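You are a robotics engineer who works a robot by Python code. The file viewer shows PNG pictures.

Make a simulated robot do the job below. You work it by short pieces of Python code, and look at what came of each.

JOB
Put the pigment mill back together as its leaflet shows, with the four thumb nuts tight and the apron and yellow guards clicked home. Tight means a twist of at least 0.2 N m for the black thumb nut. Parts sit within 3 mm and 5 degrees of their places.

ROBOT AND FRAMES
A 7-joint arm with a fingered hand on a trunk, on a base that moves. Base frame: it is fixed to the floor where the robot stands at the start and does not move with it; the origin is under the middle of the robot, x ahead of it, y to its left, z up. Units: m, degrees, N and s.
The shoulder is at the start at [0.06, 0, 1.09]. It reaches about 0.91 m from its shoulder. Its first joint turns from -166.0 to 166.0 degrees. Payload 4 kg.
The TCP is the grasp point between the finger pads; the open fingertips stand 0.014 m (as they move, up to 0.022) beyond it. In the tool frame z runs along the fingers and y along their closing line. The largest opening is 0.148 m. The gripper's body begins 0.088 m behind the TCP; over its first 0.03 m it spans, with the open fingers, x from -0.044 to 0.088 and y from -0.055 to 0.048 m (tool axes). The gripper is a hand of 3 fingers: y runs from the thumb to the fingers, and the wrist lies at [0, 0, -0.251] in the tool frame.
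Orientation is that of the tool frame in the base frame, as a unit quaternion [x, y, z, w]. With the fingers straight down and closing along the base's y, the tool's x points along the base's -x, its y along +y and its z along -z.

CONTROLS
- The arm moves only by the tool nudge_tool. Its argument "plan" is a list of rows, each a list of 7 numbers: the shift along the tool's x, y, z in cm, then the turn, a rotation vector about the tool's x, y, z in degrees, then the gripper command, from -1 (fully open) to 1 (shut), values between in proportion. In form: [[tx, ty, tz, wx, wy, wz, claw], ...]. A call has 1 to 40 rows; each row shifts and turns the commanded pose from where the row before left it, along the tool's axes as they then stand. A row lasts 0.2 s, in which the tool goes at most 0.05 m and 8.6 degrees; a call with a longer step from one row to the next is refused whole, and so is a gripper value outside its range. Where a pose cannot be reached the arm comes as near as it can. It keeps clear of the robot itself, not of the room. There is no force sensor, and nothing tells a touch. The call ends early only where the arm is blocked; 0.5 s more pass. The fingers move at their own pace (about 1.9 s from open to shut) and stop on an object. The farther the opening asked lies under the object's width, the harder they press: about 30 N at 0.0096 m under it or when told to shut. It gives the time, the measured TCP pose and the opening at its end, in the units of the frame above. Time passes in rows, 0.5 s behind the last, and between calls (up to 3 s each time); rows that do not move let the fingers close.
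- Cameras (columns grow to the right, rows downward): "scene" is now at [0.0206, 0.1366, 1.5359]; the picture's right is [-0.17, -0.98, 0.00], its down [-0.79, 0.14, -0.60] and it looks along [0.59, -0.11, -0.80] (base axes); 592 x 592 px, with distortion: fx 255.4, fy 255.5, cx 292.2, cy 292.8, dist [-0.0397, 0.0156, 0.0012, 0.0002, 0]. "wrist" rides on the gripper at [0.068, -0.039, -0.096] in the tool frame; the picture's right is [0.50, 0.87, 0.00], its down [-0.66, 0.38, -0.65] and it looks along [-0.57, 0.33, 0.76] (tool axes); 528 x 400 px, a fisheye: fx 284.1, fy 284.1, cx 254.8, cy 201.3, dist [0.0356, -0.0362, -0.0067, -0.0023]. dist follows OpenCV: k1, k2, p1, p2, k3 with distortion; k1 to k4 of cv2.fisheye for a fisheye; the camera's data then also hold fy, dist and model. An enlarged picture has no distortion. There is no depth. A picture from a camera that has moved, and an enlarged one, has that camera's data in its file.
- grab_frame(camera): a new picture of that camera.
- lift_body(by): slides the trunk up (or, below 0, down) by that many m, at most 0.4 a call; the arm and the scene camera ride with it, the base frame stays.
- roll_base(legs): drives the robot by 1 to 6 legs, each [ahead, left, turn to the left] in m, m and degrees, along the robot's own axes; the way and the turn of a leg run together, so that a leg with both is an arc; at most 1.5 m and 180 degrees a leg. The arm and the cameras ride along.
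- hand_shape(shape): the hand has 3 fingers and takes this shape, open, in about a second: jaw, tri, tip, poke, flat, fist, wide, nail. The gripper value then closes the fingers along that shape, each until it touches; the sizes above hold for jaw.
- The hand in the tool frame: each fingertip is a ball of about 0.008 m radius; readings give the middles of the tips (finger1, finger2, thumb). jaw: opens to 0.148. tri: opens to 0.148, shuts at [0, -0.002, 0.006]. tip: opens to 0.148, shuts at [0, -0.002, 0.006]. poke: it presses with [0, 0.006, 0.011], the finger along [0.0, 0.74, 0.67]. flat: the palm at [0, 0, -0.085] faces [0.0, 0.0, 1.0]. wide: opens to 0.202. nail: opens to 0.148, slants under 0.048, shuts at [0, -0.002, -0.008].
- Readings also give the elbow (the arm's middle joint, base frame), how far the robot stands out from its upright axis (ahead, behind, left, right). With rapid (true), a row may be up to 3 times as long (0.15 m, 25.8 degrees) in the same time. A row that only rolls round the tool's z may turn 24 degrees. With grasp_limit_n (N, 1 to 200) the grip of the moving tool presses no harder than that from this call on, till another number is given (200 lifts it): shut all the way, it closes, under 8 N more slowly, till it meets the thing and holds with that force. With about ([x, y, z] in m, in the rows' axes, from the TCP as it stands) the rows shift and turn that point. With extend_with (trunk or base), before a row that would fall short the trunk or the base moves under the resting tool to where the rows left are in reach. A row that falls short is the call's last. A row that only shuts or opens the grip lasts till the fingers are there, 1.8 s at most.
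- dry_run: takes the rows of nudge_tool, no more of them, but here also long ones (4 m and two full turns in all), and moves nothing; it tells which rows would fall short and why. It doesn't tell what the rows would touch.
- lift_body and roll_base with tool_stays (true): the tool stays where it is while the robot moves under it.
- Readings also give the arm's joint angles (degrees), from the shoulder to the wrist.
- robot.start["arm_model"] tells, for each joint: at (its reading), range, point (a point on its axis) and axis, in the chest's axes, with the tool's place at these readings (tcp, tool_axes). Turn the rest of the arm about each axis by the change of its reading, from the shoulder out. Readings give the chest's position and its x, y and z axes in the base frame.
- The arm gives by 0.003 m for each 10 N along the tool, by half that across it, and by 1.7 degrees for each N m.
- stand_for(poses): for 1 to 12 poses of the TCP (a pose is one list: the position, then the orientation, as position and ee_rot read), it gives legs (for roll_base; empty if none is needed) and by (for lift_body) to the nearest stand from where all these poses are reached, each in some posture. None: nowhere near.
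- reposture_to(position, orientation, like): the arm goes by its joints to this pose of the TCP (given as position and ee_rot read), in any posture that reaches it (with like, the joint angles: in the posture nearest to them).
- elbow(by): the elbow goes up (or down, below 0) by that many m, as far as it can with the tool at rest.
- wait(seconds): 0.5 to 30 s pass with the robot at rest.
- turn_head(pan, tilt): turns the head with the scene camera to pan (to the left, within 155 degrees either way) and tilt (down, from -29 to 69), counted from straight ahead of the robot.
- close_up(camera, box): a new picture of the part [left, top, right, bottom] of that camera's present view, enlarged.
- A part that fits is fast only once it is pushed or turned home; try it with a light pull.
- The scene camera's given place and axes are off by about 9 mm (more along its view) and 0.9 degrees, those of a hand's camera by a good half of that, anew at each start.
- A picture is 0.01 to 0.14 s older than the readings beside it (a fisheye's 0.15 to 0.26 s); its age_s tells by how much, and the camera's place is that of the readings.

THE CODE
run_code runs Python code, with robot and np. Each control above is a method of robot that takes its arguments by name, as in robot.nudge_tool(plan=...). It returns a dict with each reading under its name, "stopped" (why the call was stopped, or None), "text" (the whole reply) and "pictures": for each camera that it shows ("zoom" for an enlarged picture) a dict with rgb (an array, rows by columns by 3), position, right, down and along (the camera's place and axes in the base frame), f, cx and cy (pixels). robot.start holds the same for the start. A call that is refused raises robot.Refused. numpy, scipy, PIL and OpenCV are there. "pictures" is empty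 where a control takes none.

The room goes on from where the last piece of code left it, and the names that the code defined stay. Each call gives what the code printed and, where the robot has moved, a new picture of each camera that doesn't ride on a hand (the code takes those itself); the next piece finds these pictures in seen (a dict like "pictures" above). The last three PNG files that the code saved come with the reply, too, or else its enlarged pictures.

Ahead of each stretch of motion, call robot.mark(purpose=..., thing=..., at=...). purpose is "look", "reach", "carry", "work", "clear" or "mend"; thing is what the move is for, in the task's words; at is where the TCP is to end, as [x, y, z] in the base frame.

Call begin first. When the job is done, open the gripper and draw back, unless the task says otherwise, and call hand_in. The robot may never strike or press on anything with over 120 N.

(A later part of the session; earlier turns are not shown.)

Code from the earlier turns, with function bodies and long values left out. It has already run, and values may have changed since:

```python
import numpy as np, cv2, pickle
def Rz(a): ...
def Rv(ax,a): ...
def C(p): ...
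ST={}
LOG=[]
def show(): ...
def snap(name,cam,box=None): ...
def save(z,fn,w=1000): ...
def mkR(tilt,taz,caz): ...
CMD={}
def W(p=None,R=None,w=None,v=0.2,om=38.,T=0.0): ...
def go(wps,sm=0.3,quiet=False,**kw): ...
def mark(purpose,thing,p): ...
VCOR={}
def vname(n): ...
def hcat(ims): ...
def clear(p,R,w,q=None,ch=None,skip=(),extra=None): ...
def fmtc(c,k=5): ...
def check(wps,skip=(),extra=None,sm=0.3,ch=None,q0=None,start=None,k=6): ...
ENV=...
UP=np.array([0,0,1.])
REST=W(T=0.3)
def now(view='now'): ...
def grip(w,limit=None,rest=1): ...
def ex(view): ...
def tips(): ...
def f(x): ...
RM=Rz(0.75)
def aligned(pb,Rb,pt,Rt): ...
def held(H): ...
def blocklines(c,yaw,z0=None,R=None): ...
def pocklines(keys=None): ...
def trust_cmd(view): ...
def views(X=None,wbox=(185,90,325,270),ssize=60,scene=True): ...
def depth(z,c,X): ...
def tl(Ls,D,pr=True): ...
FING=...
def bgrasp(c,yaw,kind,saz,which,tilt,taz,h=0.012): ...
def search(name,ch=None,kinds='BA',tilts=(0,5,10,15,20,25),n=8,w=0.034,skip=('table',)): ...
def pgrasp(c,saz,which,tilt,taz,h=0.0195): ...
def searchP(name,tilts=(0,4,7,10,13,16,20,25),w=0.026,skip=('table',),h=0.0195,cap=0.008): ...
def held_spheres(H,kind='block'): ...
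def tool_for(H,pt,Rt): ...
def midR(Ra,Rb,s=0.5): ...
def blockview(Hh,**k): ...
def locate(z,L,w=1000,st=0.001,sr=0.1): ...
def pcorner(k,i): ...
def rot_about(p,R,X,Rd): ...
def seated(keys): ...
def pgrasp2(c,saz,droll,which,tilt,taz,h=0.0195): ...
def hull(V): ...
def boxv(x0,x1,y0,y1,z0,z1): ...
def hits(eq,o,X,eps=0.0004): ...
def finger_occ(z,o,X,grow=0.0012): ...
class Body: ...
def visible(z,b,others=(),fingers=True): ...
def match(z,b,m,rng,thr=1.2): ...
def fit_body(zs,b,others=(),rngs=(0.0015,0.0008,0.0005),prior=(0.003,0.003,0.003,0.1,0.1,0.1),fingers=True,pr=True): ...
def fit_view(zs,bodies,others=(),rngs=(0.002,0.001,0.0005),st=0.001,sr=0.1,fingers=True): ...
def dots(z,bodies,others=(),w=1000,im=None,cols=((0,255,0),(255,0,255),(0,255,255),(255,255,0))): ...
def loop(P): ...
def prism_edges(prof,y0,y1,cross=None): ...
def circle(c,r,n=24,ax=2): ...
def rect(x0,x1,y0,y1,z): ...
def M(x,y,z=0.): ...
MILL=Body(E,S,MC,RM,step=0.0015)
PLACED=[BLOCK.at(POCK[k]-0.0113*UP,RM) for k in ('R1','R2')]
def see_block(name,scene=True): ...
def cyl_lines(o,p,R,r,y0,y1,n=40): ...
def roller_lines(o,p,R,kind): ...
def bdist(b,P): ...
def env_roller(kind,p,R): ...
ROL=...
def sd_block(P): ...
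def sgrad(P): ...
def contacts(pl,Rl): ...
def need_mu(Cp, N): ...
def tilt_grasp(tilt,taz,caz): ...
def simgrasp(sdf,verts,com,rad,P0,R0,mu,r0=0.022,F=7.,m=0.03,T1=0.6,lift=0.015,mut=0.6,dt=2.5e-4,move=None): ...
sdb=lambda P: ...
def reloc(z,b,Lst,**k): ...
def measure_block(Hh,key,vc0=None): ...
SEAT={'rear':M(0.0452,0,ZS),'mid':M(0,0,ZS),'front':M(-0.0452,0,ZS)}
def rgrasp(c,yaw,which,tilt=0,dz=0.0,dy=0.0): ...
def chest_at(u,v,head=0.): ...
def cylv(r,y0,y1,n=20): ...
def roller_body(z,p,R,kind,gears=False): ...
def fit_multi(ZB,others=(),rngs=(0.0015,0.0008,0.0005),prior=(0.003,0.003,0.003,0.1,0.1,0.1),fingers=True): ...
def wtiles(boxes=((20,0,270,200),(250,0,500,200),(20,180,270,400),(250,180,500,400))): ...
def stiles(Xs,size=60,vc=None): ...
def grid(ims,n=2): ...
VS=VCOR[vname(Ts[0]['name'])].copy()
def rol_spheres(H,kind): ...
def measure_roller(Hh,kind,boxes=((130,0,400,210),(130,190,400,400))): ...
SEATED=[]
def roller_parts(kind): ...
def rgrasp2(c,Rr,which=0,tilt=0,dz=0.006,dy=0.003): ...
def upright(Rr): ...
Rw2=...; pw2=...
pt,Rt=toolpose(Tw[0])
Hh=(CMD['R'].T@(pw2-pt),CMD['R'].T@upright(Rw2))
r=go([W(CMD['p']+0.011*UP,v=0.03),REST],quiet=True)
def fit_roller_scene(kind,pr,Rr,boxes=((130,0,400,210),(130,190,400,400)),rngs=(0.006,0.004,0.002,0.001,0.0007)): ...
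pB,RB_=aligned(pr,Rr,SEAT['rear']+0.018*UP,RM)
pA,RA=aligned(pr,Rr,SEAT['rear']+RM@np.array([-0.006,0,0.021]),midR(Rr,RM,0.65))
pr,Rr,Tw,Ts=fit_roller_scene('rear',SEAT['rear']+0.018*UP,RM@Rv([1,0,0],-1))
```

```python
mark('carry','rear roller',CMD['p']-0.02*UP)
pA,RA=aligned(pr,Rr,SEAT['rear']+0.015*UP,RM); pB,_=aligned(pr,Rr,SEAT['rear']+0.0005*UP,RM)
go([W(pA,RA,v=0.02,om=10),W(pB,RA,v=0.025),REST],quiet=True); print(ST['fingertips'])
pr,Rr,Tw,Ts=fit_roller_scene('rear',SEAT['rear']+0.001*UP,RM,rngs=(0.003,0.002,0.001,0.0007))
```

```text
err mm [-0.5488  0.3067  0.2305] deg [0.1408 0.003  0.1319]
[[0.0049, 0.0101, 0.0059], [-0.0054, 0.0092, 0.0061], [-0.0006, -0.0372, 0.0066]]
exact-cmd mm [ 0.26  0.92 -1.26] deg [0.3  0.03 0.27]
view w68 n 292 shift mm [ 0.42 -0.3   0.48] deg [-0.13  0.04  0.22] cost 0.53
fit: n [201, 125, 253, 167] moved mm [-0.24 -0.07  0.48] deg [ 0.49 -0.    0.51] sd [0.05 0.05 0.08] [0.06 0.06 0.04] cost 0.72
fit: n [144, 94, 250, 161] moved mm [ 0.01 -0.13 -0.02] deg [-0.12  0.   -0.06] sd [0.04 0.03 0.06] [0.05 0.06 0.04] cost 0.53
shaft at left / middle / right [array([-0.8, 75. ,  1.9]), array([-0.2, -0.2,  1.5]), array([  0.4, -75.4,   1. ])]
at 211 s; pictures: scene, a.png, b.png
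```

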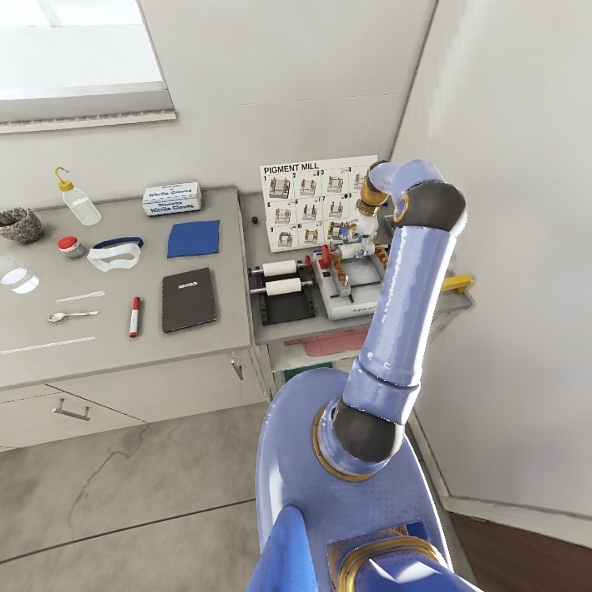

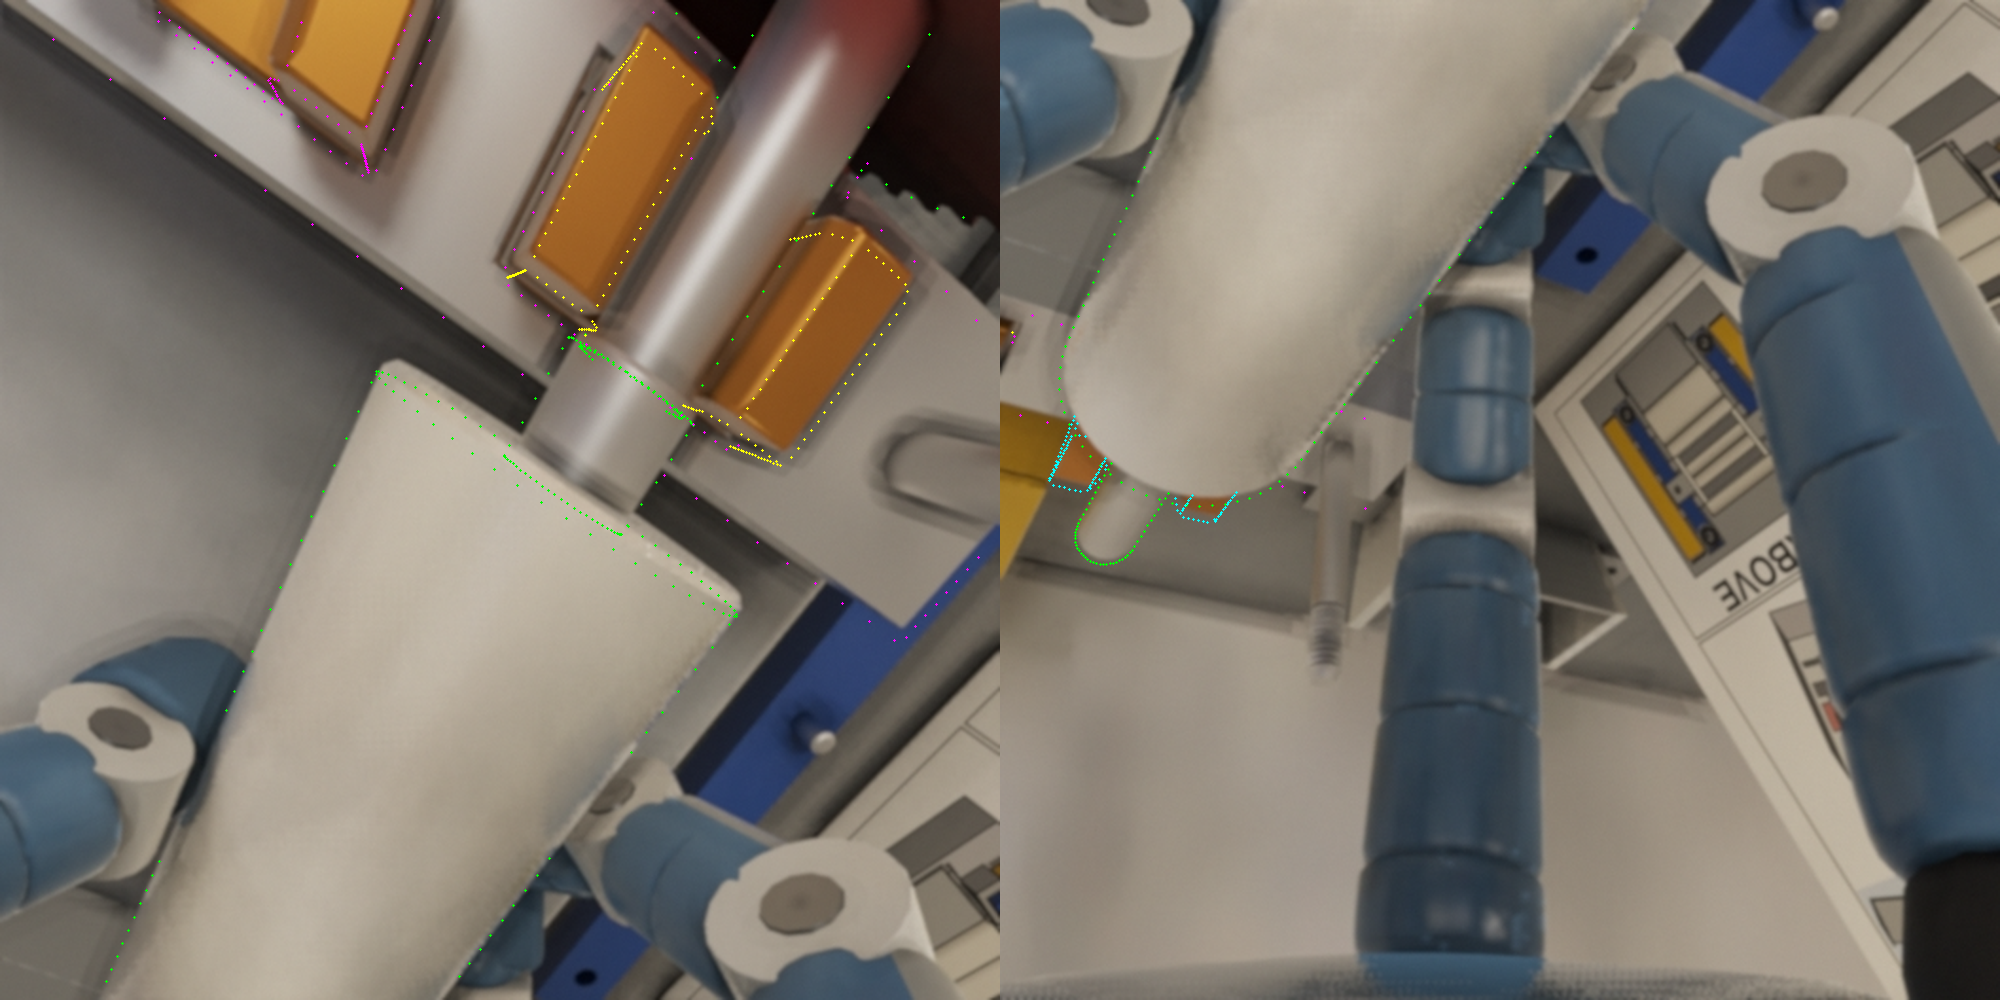

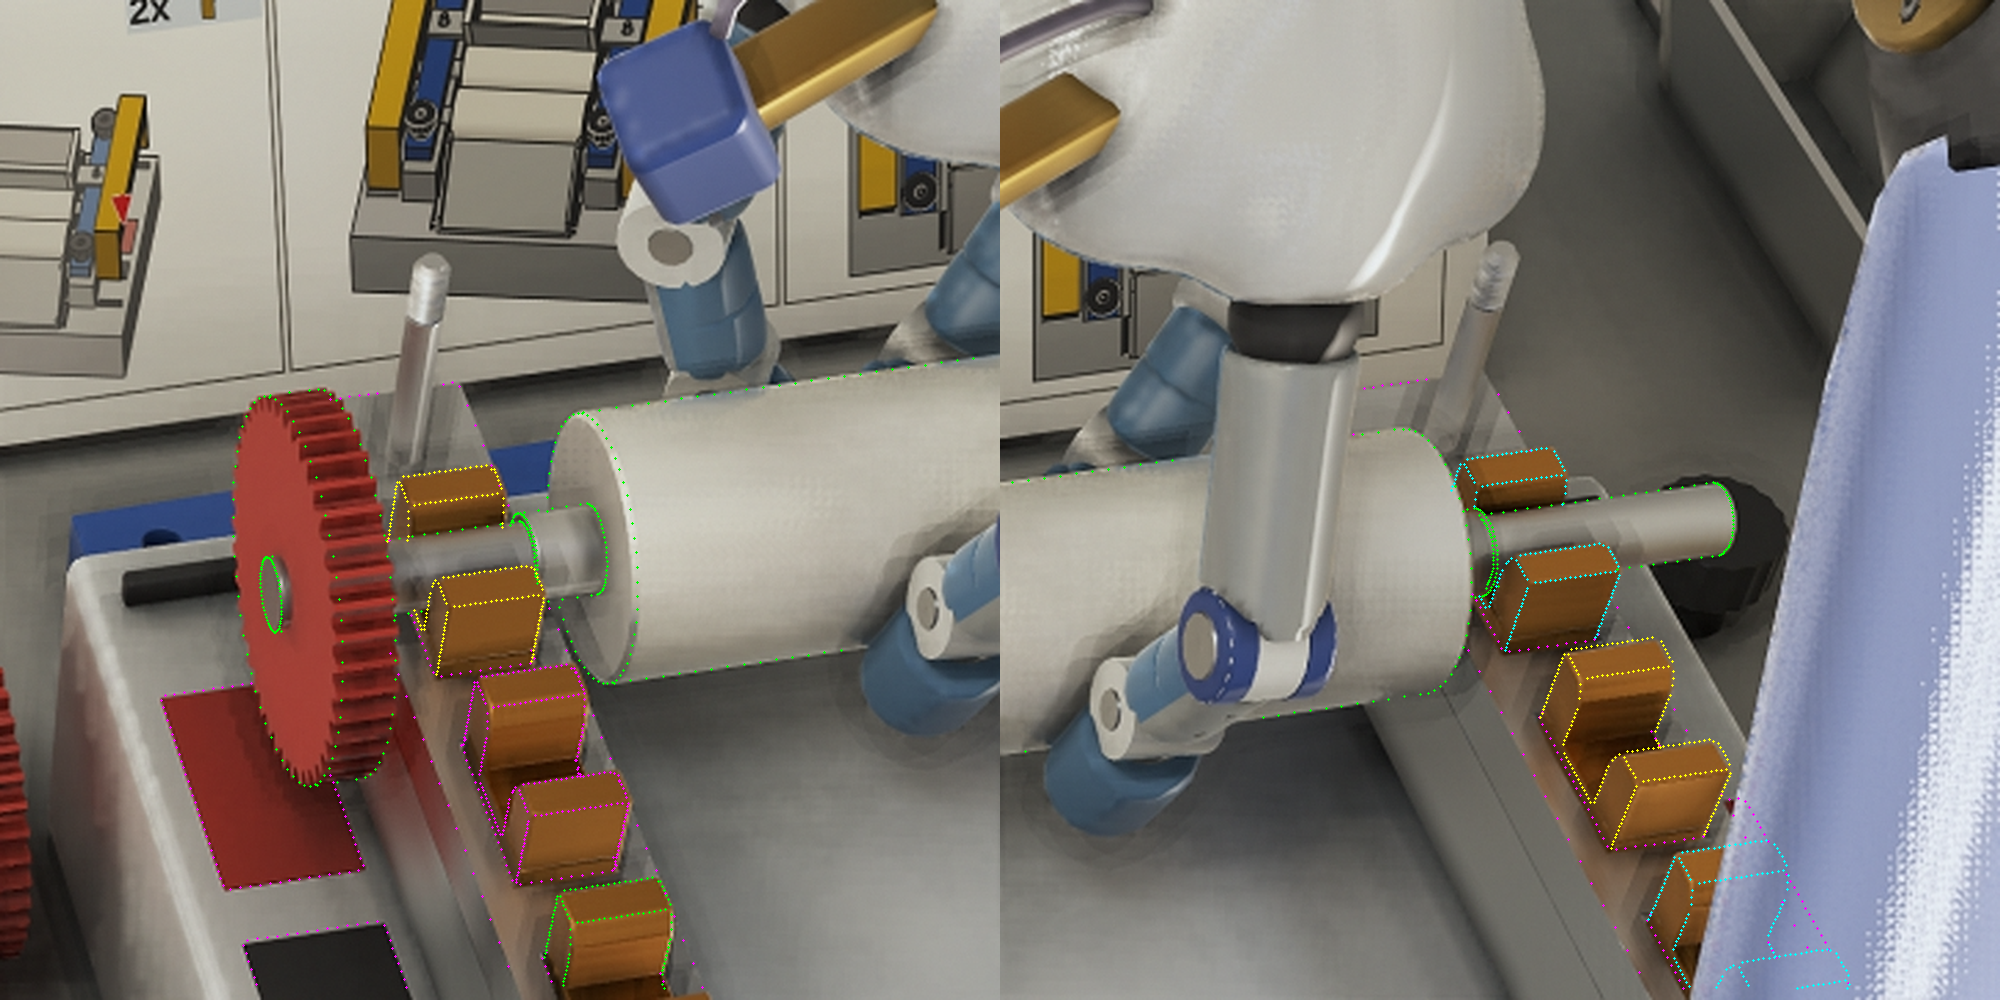

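```python
import inspect
z=snap('tmpS','scene'); save(z,'a.png',1000)
z=snap('tmpW','wrist'); save(z,'b.png',1000)
z=snap('tmpS_0','scene',[230,120,400,290]); save(z,'c.png',1000)
tips(); show(); print(ST['fingertips']); print(SEAT, ROL); print(FING)
print([k for k in ENV])
```

```text
w 0.0301 r [0.0112 0.0107 0.0372] z [0.0059 0.0061 0.0066]
t 210.9 stopped None p [ 0.7468 -0.1843  0.9582] z [-0.003   0.1122 -0.9937] y [0.9996 0.0278 0.0001] w 0.0301 jaw
  q [30.9, 41.8, 16.9, 75.7, -5.6, 65.9, -17.1] elbow [ 0.4494 -0.1375  1.3178] tips [[0.0049, 0.0101, 0.0059], [-0.0054, 0.0092, 0.0061], [-0.0006, -0.0372, 0.0066]]
[[0.0049, 0.0101, 0.0059], [-0.0054, 0.0092, 0.0061], [-0.0006, -0.0372, 0.0066]]
{'rear': array([ 0.733 , -0.1888,  0.9635]), 'mid': array([ 0.6878, -0.1894,  0.9635]), 'front': array([ 0.6426, -0.19  ,  0.9635])} {'rear': (array([0.6038, 0.0573, 0.8925]), array([[ 0.9999, -0.0157,  0.    ],
       [ 0.0157,  0.9999,  0.    ],
       [ 0.    ,  0.    ,  1.    ]])), 'front': (array([0.683 , 0.0586, 0.8925]), array([[ 0.9999, -0.0157,  0.    ],
       [ 0.0157,  0.9999,  0.    ],
       [ 0.    ,  0.    ,  1.    ]])), 'mid': (array([0.7628, 0.0598, 0.8925]), array([[ 0.9999, -0.0157,  0.    ],
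       [ 0.0157,  0.9999,  0.    ],
       [ 0.    ,  0.    ,  1.    ]]))}
[[(0.033, -0.092, 0.011), (0.043, -0.04, 0.011), (0.025, -0.013, 0.0105), (0.008, 0.006, 0.008)], [(0.033, -0.092, 0.011), (0.05, -0.042, 0.011), (0.034, -0.013, 0.0105), (0.018, 0.006, 0.008)], [(0.033, -0.092, 0.011), (0.056, -0.044, 0.011), (0.041, -0.015, 0.0105), (0.028, 0.006, 0.008)], [(0.033, -0.092, 0.011), (0.066, -0.0495, 0.011), (0.077, -0.0195, 0.0105), (0.082, 0.006, 0.008)]]
['table', 'counter', 'wallR', 'wallB', 'leaflet', 'leaffoot', 'mill', 'railL', 'railR', 'hopper', 'hoptab', 'tray', 'guard2', 'guard1', 'hopperlow', 'nutR', 'capF', 'capA', 'studR1', 'studL3', 'studL1', 'studR3', 'blkR1', 'blkR2', 'blkL3', 'rol_front0', 'rol_front1', 'rol_front2', 'rol_mid0', 'rol_mid1', 'rol_mid2', 'rol_mid3', 'rack1', 'rack-1', 'blkL2', 'blkR3', 'nutL', 'nut2', 'nut1', 'apronH', 'apronL', 'rib', 'gloves', 'cloth', 'notes', 'blkL1']
at 211 s; pictures: a.png, b.png, c.png
```

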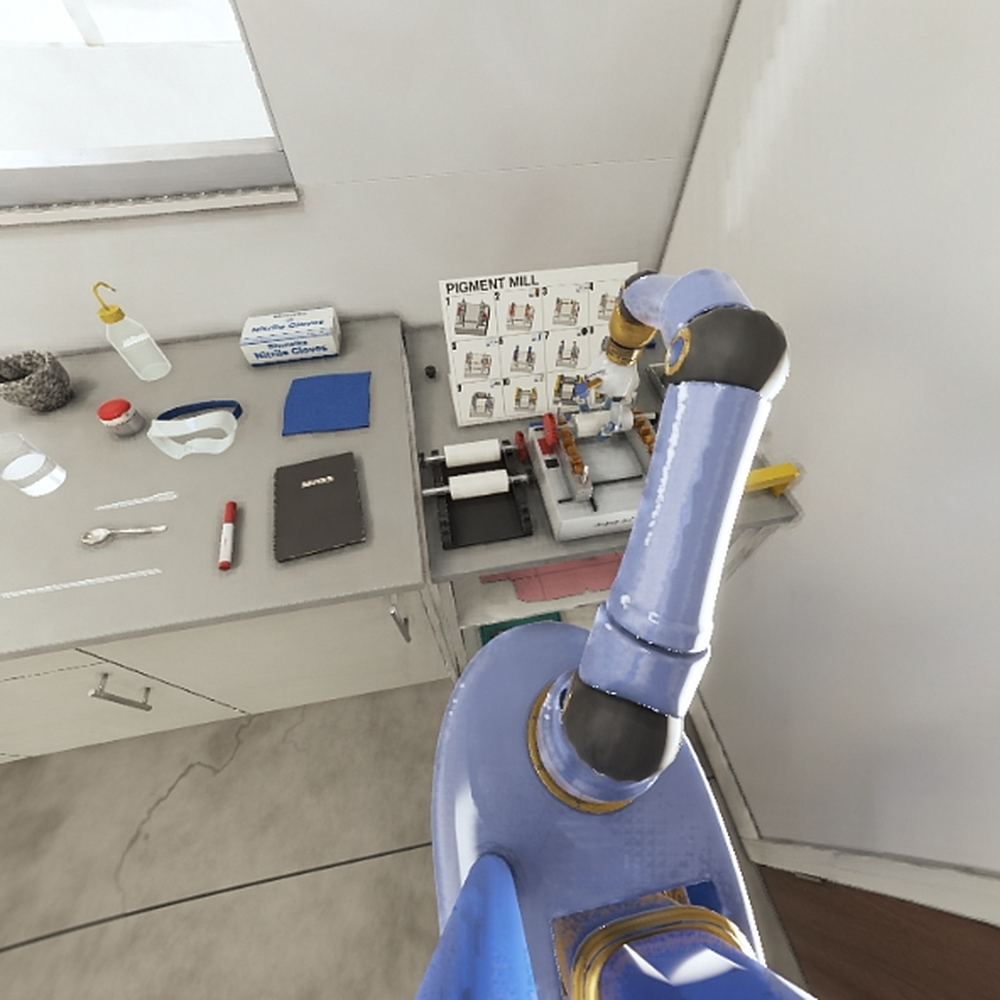

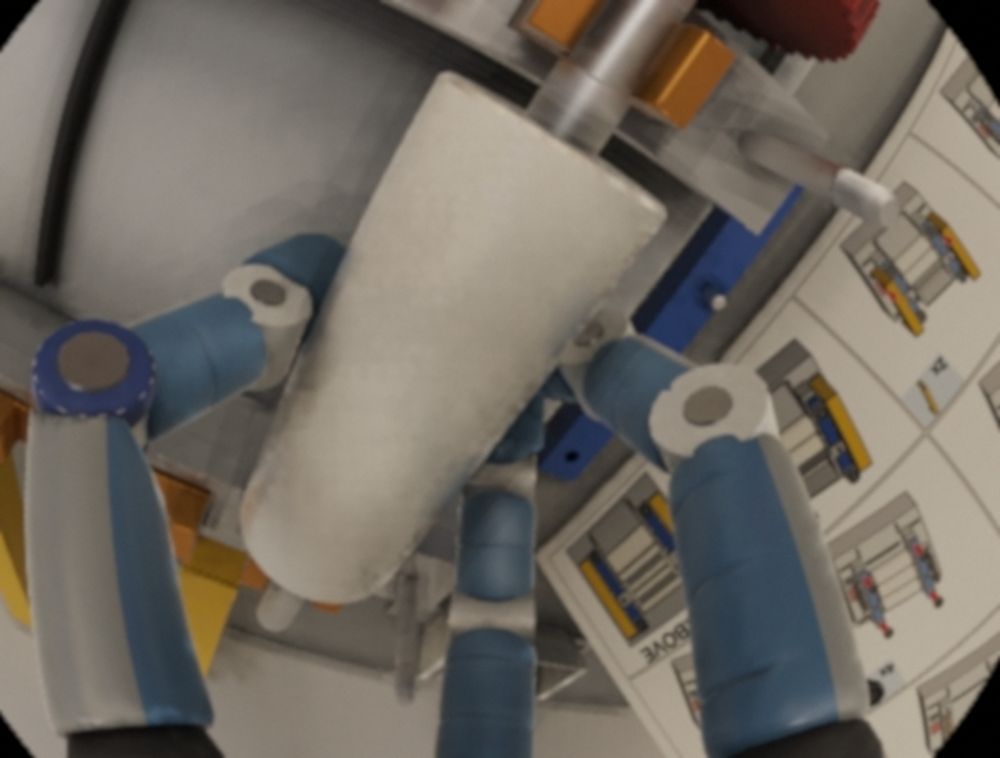

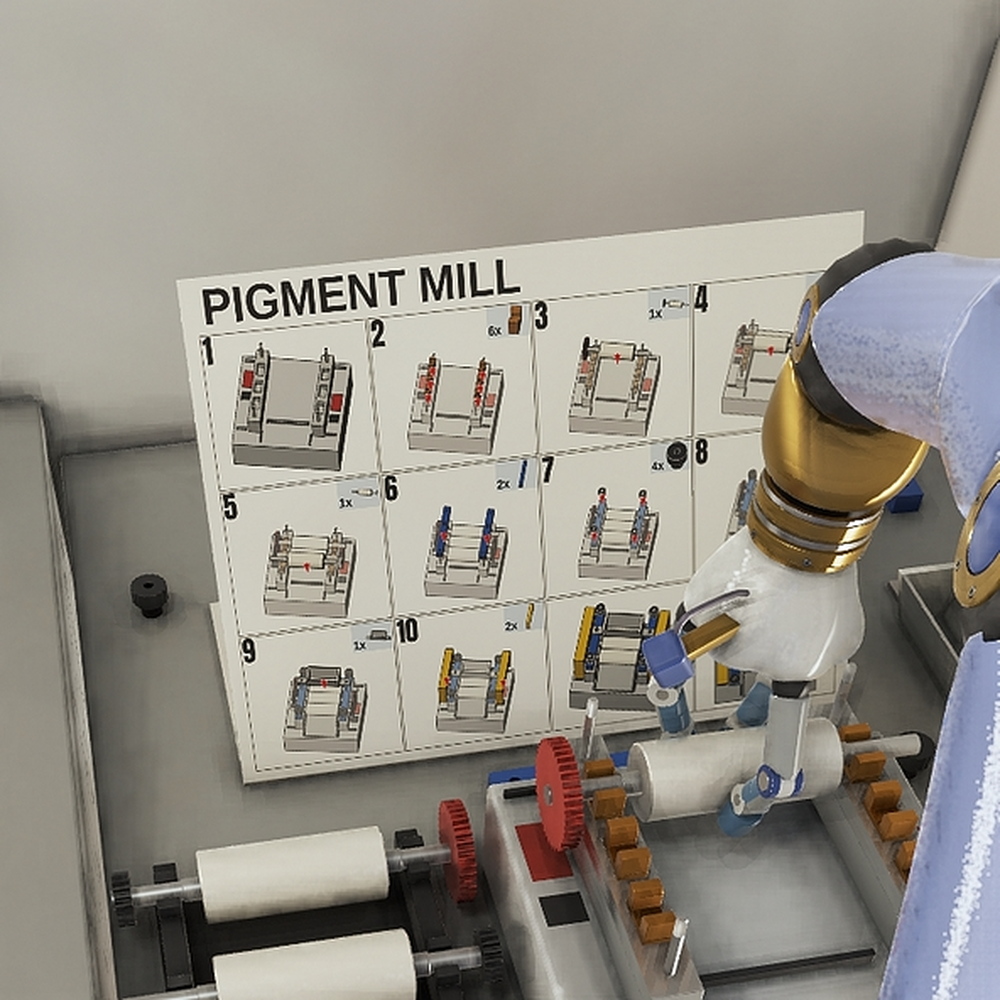

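```python
p0=CMD['p'].copy(); R0=CMD['R'].copy()
p1=p0-0.0016*UP
mark('carry','rear roller',p1)
go([W(p1,v=0.01),W(T=0.2)],sm=0.1)
snap('now','wrist'); ex('now'); tips()
print(fmtc(clear(p1,R0,0.084,skip=('mill',)),6))
```

```text
err mm [-0.8428  0.3665  1.6305] deg [0.1408 0.003  0.1319]
t 211.6 stopped None p [ 0.7465 -0.1842  0.958 ] z [-0.003   0.1122 -0.9937] y [0.9996 0.0278 0.0001] w 0.0301 jaw
  q [30.9, 41.9, 16.9, 75.7, -5.6, 65.9, -17.1] elbow [ 0.4494 -0.1375  1.3178] tips [[0.0049, 0.0101, 0.0059], [-0.0054, 0.0092, 0.0061], [-0.0006, -0.0372, 0.0066]]
exact-cmd mm [-0.02  0.97  0.1 ] deg [0.3  0.08 0.28]
w 0.0301 r [0.0112 0.0107 0.0372] z [0.0059 0.0061 0.0066]
railL 4(f1), railR 8(f2), studR1 10(f2), studL1 11(f1), blkL1 21(f1), blkR1 24(f2)
at 212 s; pictures: scene
```

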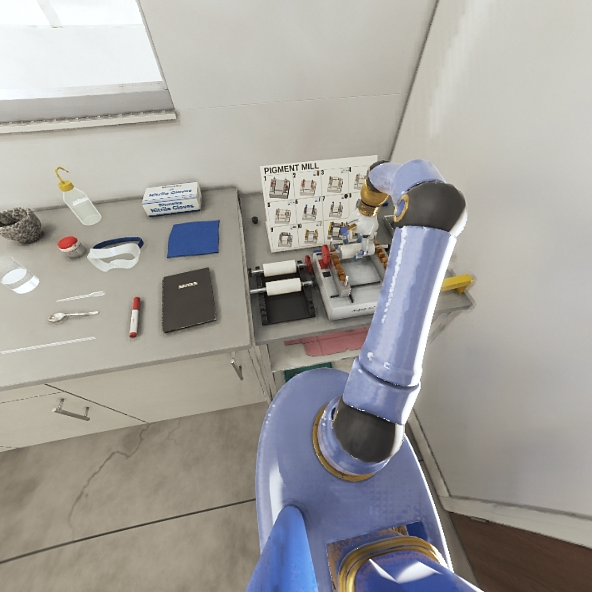

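```python
import re
for rows,kw,t in LOG[-18:]:
    a=np.array(rows); 
    tt=re.search(r'(\d+\.?\d*) s',t)
    print(len(rows),kw,'sum',a[:,:6].sum(0).round(1),'w',((1-a[[0,-1],6])/2*0.148).round(4))
    print('    ',t[:520].replace('\n',' | '))
```

```text
trunk travel left (down, up): [-0.524, 0.066] | robot x, y, heading: [0.1717, 0.0148, 11.6] | stands out: [0.623, 0.311, 0.327, 0.297] | chest position: [0.1677, 0.0152, 1.0896
6 {} sum [-0.4 -1.3  6.2 -0.2  3.4  8.2] w [0.084 0.084]
     t: 195.5 | position: [0.7522, -0.0409, 0.9661] | ee_rot: [0.683, 0.73, 0.018, -0.018] | width: 0.0838 | shape: jaw | fingertips: [[0.043, 0.025, 0.0058], [-0.0433, 0.0254, 0.0063], [-0.0001, -0.0497, 0.0052]] | joint angles: [29.8, 37.2, 14.6, 81.7, -6.7, 62.5, -7.3] | elbow: [0.4508, -0.0386, 1.3359] | joints allow a turn about the tool's z of: [220.0, -190.0] | trunk travel left (down, up): [-0.524, 0.066] | robot x, y, heading: [0.1717, 0.0148, 11.6] | stands out: [0.616, 0.311, 0.327, 0.297] | chest position: [0.1677, 0.0152, 1.0896] | 
1 {'grasp_limit_n': 30} sum [0. 0. 0. 0. 0. 0.] w [0. 0.]
     t: 197.0 | position: [0.7542, -0.0404, 0.9661] | ee_rot: [0.683, 0.73, 0.019, -0.017] | width: 0.055 | shape: jaw | fingertips: [[0.0307, 0.0175, 0.0071], [-0.0305, 0.0178, 0.0062], [0.0009, -0.0363, 0.0062]] | joint angles: [29.8, 37.2, 14.6, 81.7, -6.7, 62.5, -7.3] | elbow: [0.4508, -0.0386, 1.3359] | joints allow a turn about the tool's z of: [220.0, -190.0] | trunk travel left (down, up): [-0.524, 0.066] | robot x, y, heading: [0.1718, 0.0148, 11.6] | stands out: [0.613, 0.311, 0.327, 0.297] | chest position: [0.168, 0.0152, 1.0895] | c
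8 {} sum [ 0.5  1.2 -1.3  0.2 -3.1 -8.4] w [0. 0.]
     t: 199.1 | position: [0.7648, -0.0332, 0.9814] | ee_rot: [0.628, 0.778, -0.001, 0.0] | width: 0.0506 | shape: jaw | fingertips: [[0.01, 0.0095, 0.0081], [-0.026, 0.0131, 0.0065], [0.0, -0.0483, 0.0056]] | joint angles: [27.6, 37.8, 15.1, 78.1, -10.2, 65.5, -11.9] | elbow: [0.455, -0.0273, 1.3344] | joints allow a turn about the tool's z of: [220.0, -180.0] | trunk travel left (down, up): [-0.524, 0.066] | robot x, y, heading: [0.1718, 0.0148, 11.6] | stands out: [0.622, 0.311, 0.327, 0.297] | chest position: [0.1676, 0.0155, 1.0896] | chest
1 {} sum [0. 0. 0. 0. 0. 0.] w [0.084 0.084]
     t: 200.1 | position: [0.7647, -0.0342, 0.9787] | ee_rot: [0.627, 0.779, 0.0, 0.001] | width: 0.0842 | shape: jaw | fingertips: [[0.0436, 0.0257, 0.0056], [-0.0432, 0.025, 0.0055], [0.0002, -0.0495, 0.0061]] | joint angles: [27.7, 37.7, 15.1, 78.4, -10.2, 65.0, -12.0] | elbow: [0.4574, -0.0299, 1.3329] | joints allow a turn about the tool's z of: [220.0, -180.0] | trunk travel left (down, up): [-0.524, 0.066] | robot x, y, heading: [0.1717, 0.0147, 11.6] | stands out: [0.622, 0.311, 0.327, 0.296] | chest position: [0.1677, 0.0152, 1.0896] | 
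5 {} sum [-0.4 -1.3  1.6 -0.2  3.1  8.5] w [0.084 0.084]
     t: 201.5 | position: [0.7519, -0.0405, 0.9633] | ee_rot: [0.682, 0.731, 0.018, -0.019] | width: 0.0841 | shape: jaw | fingertips: [[0.0436, 0.0257, 0.0056], [-0.0432, 0.025, 0.0055], [0.0002, -0.0495, 0.0061]] | joint angles: [29.6, 37.3, 14.3, 82.2, -6.4, 62.1, -7.5] | elbow: [0.4515, -0.036, 1.3324] | joints allow a turn about the tool's z of: [220.0, -190.0] | trunk travel left (down, up): [-0.524, 0.066] | robot x, y, heading: [0.1717, 0.0148, 11.6] | stands out: [0.616, 0.311, 0.327, 0.297] | chest position: [0.1678, 0.0152, 1.0896] | 
1 {'grasp_limit_n': 50} sum [0. 0. 0. 0. 0. 0.] w [0. 0.]
     t: 203.2 | position: [0.7529, -0.0396, 0.962] | ee_rot: [0.682, 0.731, 0.018, -0.019] | width: 0.052 | shape: jaw | fingertips: [[0.0297, 0.0171, 0.0065], [-0.0287, 0.0185, 0.0061], [-0.0004, -0.0361, 0.0059]] | joint angles: [29.6, 37.3, 14.3, 82.1, -6.4, 62.1, -7.5] | elbow: [0.4524, -0.0353, 1.3339] | joints allow a turn about the tool's z of: [220.0, -190.0] | trunk travel left (down, up): [-0.524, 0.066] | robot x, y, heading: [0.1718, 0.0148, 11.6] | stands out: [0.612, 0.311, 0.327, 0.297] | chest position: [0.168, 0.0152, 1.0896] | 
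1 {} sum [0. 0. 0. 0. 0. 0.] w [0. 0.]
     t: 203.9 | position: [0.7536, -0.0392, 0.9638] | ee_rot: [0.682, 0.731, 0.019, -0.018] | width: 0.0452 | shape: jaw | fingertips: [[0.0252, 0.0161, 0.0065], [-0.0249, 0.0162, 0.0071], [-0.0004, -0.0361, 0.0059]] | joint angles: [29.6, 37.4, 14.3, 82.0, -6.4, 62.1, -7.5] | elbow: [0.4524, -0.0353, 1.3339] | joints allow a turn about the tool's z of: [220.0, -190.0] | trunk travel left (down, up): [-0.524, 0.066] | robot x, y, heading: [0.1718, 0.0148, 11.6] | stands out: [0.611, 0.311, 0.327, 0.297] | chest position: [0.1703, 0.0152, 1.089
1 {} sum [0. 0. 0. 0. 0. 0.] w [0. 0.]
     t: 204.6 | position: [0.755, -0.0402, 0.962] | ee_rot: [0.682, 0.731, 0.019, -0.018] | width: 0.0377 | shape: jaw | fingertips: [[0.0203, 0.015, 0.0086], [-0.02, 0.0143, 0.0081], [0.0003, -0.037, 0.006]] | joint angles: [29.5, 37.5, 14.3, 81.9, -6.4, 62.1, -7.4] | elbow: [0.4524, -0.0353, 1.3339] | joints allow a turn about the tool's z of: [220.0, -190.0] | trunk travel left (down, up): [-0.524, 0.066] | robot x, y, heading: [0.1718, 0.0148, 11.6] | stands out: [0.611, 0.311, 0.327, 0.297] | chest position: [0.1704, 0.0153, 1.0897] | chest
4 {} sum [ 0.1  0.2 -0.5  0.   0.   0. ] w [0. 0.]
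     t: 205.9 | position: [0.7567, -0.0385, 0.9651] | ee_rot: [0.682, 0.731, 0.019, -0.017] | width: 0.0295 | shape: jaw | fingertips: [[0.0049, 0.0101, 0.0059], [-0.0053, 0.01, 0.0061], [-0.0008, -0.0377, 0.0063]] | joint angles: [29.4, 37.6, 14.3, 81.2, -6.4, 62.5, -7.4] | elbow: [0.4533, -0.0362, 1.3347] | joints allow a turn about the tool's z of: [220.0, -190.0] | trunk travel left (down, up): [-0.524, 0.066] | robot x, y, heading: [0.1718, 0.0148, 11.6] | stands out: [0.614, 0.311, 0.327, 0.297] | chest position: [0.1704, 0.0153, 1.0879]
5 {} sum [ 0.1 -0.  -1.1  0.   0.   0. ] w [0. 0.]
     t: 207.2 | position: [0.7543, -0.0388, 0.9765] | ee_rot: [0.681, 0.732, 0.017, -0.017] | width: 0.0301 | shape: jaw | fingertips: [[0.0049, 0.0101, 0.0059], [-0.0049, 0.0102, 0.0064], [-0.0006, -0.0372, 0.0066]] | joint angles: [29.4, 36.6, 14.3, 80.8, -6.3, 64.0, -7.5] | elbow: [0.4485, -0.0338, 1.3379] | joints allow a turn about the tool's z of: [220.0, -190.0] | trunk travel left (down, up): [-0.524, 0.066] | robot x, y, heading: [0.1717, 0.0148, 11.6] | stands out: [0.612, 0.311, 0.327, 0.297] | chest position: [0.1689, 0.0149, 1.089
6 {} sum [ 0.4  1.6  0.3  0.8  4.9 -8.6] w [0. 0.]
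     t: 209.3 | position: [0.768, -0.0338, 0.9771] | ee_rot: [0.623, 0.779, 0.044, -0.053] | width: 0.0301 | shape: jaw | fingertips: [[0.0049, 0.0101, 0.0059], [-0.0054, 0.0092, 0.0061], [-0.0006, -0.0372, 0.0066]] | joint angles: [31.9, 41.1, 17.7, 73.8, -4.3, 69.1, -17.6] | elbow: [0.4647, -0.0512, 1.321] | joints allow a turn about the tool's z of: [210.0, -180.0] | trunk travel left (down, up): [-0.524, 0.066] | robot x, y, heading: [0.1717, 0.0148, 11.6] | stands out: [0.626, 0.311, 0.327, 0.297] | chest position: [0.1689, 0.0147, 1.0894
8 {} sum [-0.1  0.   2.   0.1 -1.7 -0.4] w [0. 0.]
     t: 210.9 | position: [0.7685, -0.0317, 0.9582] | ee_rot: [0.621, 0.782, 0.035, -0.044] | width: 0.0301 | shape: jaw | fingertips: [[0.0049, 0.0101, 0.0059], [-0.0054, 0.0092, 0.0061], [-0.0006, -0.0372, 0.0066]] | joint angles: [30.9, 41.8, 16.9, 75.7, -5.6, 65.9, -17.1] | elbow: [0.4678, -0.0451, 1.3178] | joints allow a turn about the tool's z of: [210.0, -180.0] | trunk travel left (down, up): [-0.524, 0.066] | robot x, y, heading: [0.1717, 0.0148, 11.6] | stands out: [0.627, 0.311, 0.327, 0.296] | chest position: [0.1688, 0.0146, 1.08
3 {} sum [-0.  -0.   0.2  0.   0.   0. ] w [0. 0.]
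     t: 211.6 | position: [0.7682, -0.0317, 0.958] | ee_rot: [0.621, 0.782, 0.035, -0.044] | width: 0.0301 | shape: jaw | fingertips: [[0.0049, 0.0101, 0.0059], [-0.0054, 0.0092, 0.0061], [-0.0006, -0.0372, 0.0066]] | joint angles: [30.9, 41.9, 16.9, 75.7, -5.6, 65.9, -17.1] | elbow: [0.4678, -0.0451, 1.3178] | joints allow a turn about the tool's z of: [210.0, -180.0] | trunk travel left (down, up): [-0.524, 0.066] | robot x, y, heading: [0.1718, 0.0148, 11.6] | stands out: [0.627, 0.311, 0.327, 0.297] | chest position: [0.1687, 0.0147, 1.089
at 212 s; pictures: none, as the robot has not moved
```

```python
for rows,kw,t in LOG[-26:-12]:
    a=np.array(rows); f=dict(x.split(': ',1) for x in t.replace('\n',' | ').split(' | ') if ': ' in x)
    print(len(rows),kw,'sum',a[:,:6].sum(0).round(1),'w',((1-a[[0,-1],6])/2*0.148).round(4),'t',f['t'],'p',C(eval(f['position'])),f['width'],f['fingertips'])
for k in ('rack1','rack-1','mill','railL','studL3','blkL2'): print(k,ENV[k]['c'],ENV[k]['h'])
```

```text
4 {} sum [-0.2 -0.3 -0.9  0.   0.   0. ] w [0.028 0.028] t 163.8 p [0.8232 0.2419 0.935 ] 0.0272 [[0.0188, 0.0099, 0.0061], [-0.0184, 0.0109, 0.0059], [-0.0001, -0.0219, 0.0057]]
13 {} sum [  1.    1.5   1.5  25.8 -27.  -53.4] w [0.0286 0.033 ] t 166.9 p [0.835  0.2309 0.928 ] 0.0322 [[0.0205, 0.0115, 0.0055], [-0.0215, 0.0116, 0.0063], [0.0006, -0.0245, 0.0053]]
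4 {} sum [ 0.1 -0.1  1.   0.   0.   0.3] w [0.033 0.033] t 167.9 p [0.8347 0.2319 0.9188] 0.0322 [[0.0205, 0.0115, 0.0055], [-0.0215, 0.0116, 0.0063], [0.0006, -0.0245, 0.0053]]
2 {'grasp_limit_n': 10} sum [0. 0. 0. 0. 0. 0.] w [0. 0.] t 169.3 p [0.8346 0.2319 0.9188] 0.0197 [[0.0174, 0.0105, 0.0067], [-0.0107, 0.004, 0.0039], [0.0001, -0.0147, 0.0041]]
18 {} sum [-33.4 -10.8  -6.5  -1.8   5.  -66.7] w [0. 0.] t 173.0 p [ 0.7307 -0.1219  0.9766] 0.0199 [[0.018, 0.0093, 0.0062], [-0.0093, 0.0029, 0.0041], [0.0, -0.0133, 0.0034]]
5 {} sum [-0.1 -0.1  0.4 -0.9  0.6  1.1] w [0. 0.] t 174.1 p [ 0.7315 -0.1212  0.9717] 0.0196 [[0.018, 0.0093, 0.0062], [-0.0093, 0.0029, 0.0041], [0.0002, -0.0127, 0.0043]]
7 {} sum [ 0.  -0.1  0.3 -0.2 -0.4  0.7] w [0. 0.] t 175.7 p [ 0.7295 -0.121   0.9713] 0.0196 [[0.018, 0.0093, 0.0062], [-0.0092, 0.0037, 0.0037], [0.0002, -0.0127, 0.0043]]
3 {} sum [0. 0. 0. 0. 0. 0.] w [0.029 0.029] t 177.6 p [ 0.7296 -0.121   0.9715] 0.027 [[0.0195, 0.0104, 0.0055], [-0.0127, 0.0052, 0.003], [0.0004, -0.0174, 0.0033]]
5 {} sum [ 0.6  0.5 -9.   0.   0.   0. ] w [0.029 0.04 ] t 179.1 p [ 0.7307 -0.1222  1.0594] 0.039 [[0.0238, 0.0136, 0.0052], [-0.024, 0.0139, 0.0052], [-0.0004, -0.028, 0.006]]
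9 {} sum [ 0.1 -0.2 13.2 -0.  -0.2  0.2] w [0.0431 0.084 ] t 186.4 p [0.6114 0.0581 0.8959] 0.083 [[0.0428, 0.0252, 0.0057], [-0.0427, 0.0241, 0.006], [-0.0005, -0.0497, 0.0059]]
2 {'grasp_limit_n': 25} sum [0. 0. 0. 0. 0. 0.] w [0.04 0.04] t 188.1 p [0.6126 0.059  0.8958] 0.0493 [[0.017, 0.0176, 0.0029], [-0.0181, 0.0167, 0.0029], [-0.0002, -0.035, 0.0059]]
18 {} sum [-24.8  12.8  -9.1   0.   -0.3   0. ] w [0.04 0.04] t 191.8 p [ 0.7405 -0.1876  0.9985] 0.0424 [[0.0239, 0.0143, 0.0055], [-0.024, 0.0135, 0.0059], [-0.0002, -0.0264, 0.0039]]
7 {} sum [-0. -0. -4.  0.  0.  0.] w [0.04  0.084] t 193.9 p [ 0.7429 -0.1882  1.0292] 0.0836 [[0.043, 0.025, 0.0058], [-0.0433, 0.0254, 0.0063], [-0.0001, -0.0497, 0.0052]]
6 {} sum [-0.4 -1.3  6.2 -0.2  3.4  8.2] w [0.084 0.084] t 195.5 p [ 0.7289 -0.19    0.9661] 0.0838 [[0.043, 0.025, 0.0058], [-0.0433, 0.0254, 0.0063], [-0.0001, -0.0497, 0.0052]]
rack1 [0.683  0.1336 0.872 ] [0.108 0.007 0.022]
rack-1 [ 0.683  -0.0164  0.872 ] [0.108 0.007 0.022]
mill [ 0.678 -0.189  0.885] [0.123 0.124 0.035]
railL [ 0.688  -0.1143  0.9385] [0.095  0.0142 0.0184]
studL3 [ 0.6069 -0.1152  0.978 ] [0.003 0.003 0.021]
blkL2 [ 0.6869 -0.1142  0.9643] [0.015  0.008  0.0075]
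at 212 s; pictures: none, as the robot has not moved
```

```python
p1=CMD['p'].copy(); R0=CMD['R'].copy()
pu=p1+np.array([-0.004,-0.004,0.07])
mark('clear','rear roller',pu)
r=grip(0.079,rest=0)
Ru=mkR(0,0,120.9)
wps=[W(p1+np.array([-0.003,-0.003,0.012]),v=0.06),W(pu,Ru,0.084,v=0.15),REST]
check(wps,skip=('mill',))
go(wps)
pr,Rr,Tw,Ts=fit_roller_scene('rear',SEAT['rear'],RM,rngs=(0.003,0.002,0.001,0.0007,0.0005))
```

```text
t 212.7 width 0.0801 r [0.0492 0.0471 0.048 ] z [0.0062 0.0058 0.0057] None
6 rows; ik err 0.0 mm q end [ 28.  36.  15.  73.  -9.  72. -13.] | railL 6(f1@0), studR1 9(f2@1), railR 10(f2@0), studL1 12(f1@0), blkL1 21(f1@0), blkR1 24(f2@1)
err mm [-0.7811 -0.4449 -0.8695] deg [ 0.1613 -0.015   0.1014]
t 214.0 stopped None p [ 0.7425 -0.189   1.0255] z [ 0.0003  0.0028 -1.    ] y [0.9998 0.0175 0.0003] w 0.0834 jaw
  q [27.7, 35.5, 14.8, 73.5, -8.9, 72.0, -13.5] elbow [ 0.4327 -0.1139  1.3424] tips [[0.0427, 0.0251, 0.0066], [-0.043, 0.0242, 0.0058], [0.0, -0.0504, 0.0056]]
exact-cmd mm [-0.61 -1.77  0.12] deg [0.06 0.06 0.06]
view w69 n 820 shift mm [ 0.23  0.91 -1.2 ] deg [0.06 0.09 0.15] cost 0.45
fit: n [387, 116, 261, 180] moved mm [-0.35 -0.12  2.16] deg [-0.23 -0.   -0.06] sd [0.04 0.03 0.06] [0.05 0.06 0.04] cost 0.65
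fit: n [331, 96, 245, 151] moved mm [-0.   -0.08  0.05] deg [-0.06 -0.    0.01] sd [0.04 0.03 0.06] [0.04 0.06 0.03] cost 0.53
shaft at left / middle / right [array([-0.3, 75. ,  1.8]), array([-0.4, -0.2,  2.2]), array([ -0.4, -75.4,   2.6])]
at 214 s; pictures: scene, a.png, b.png
```

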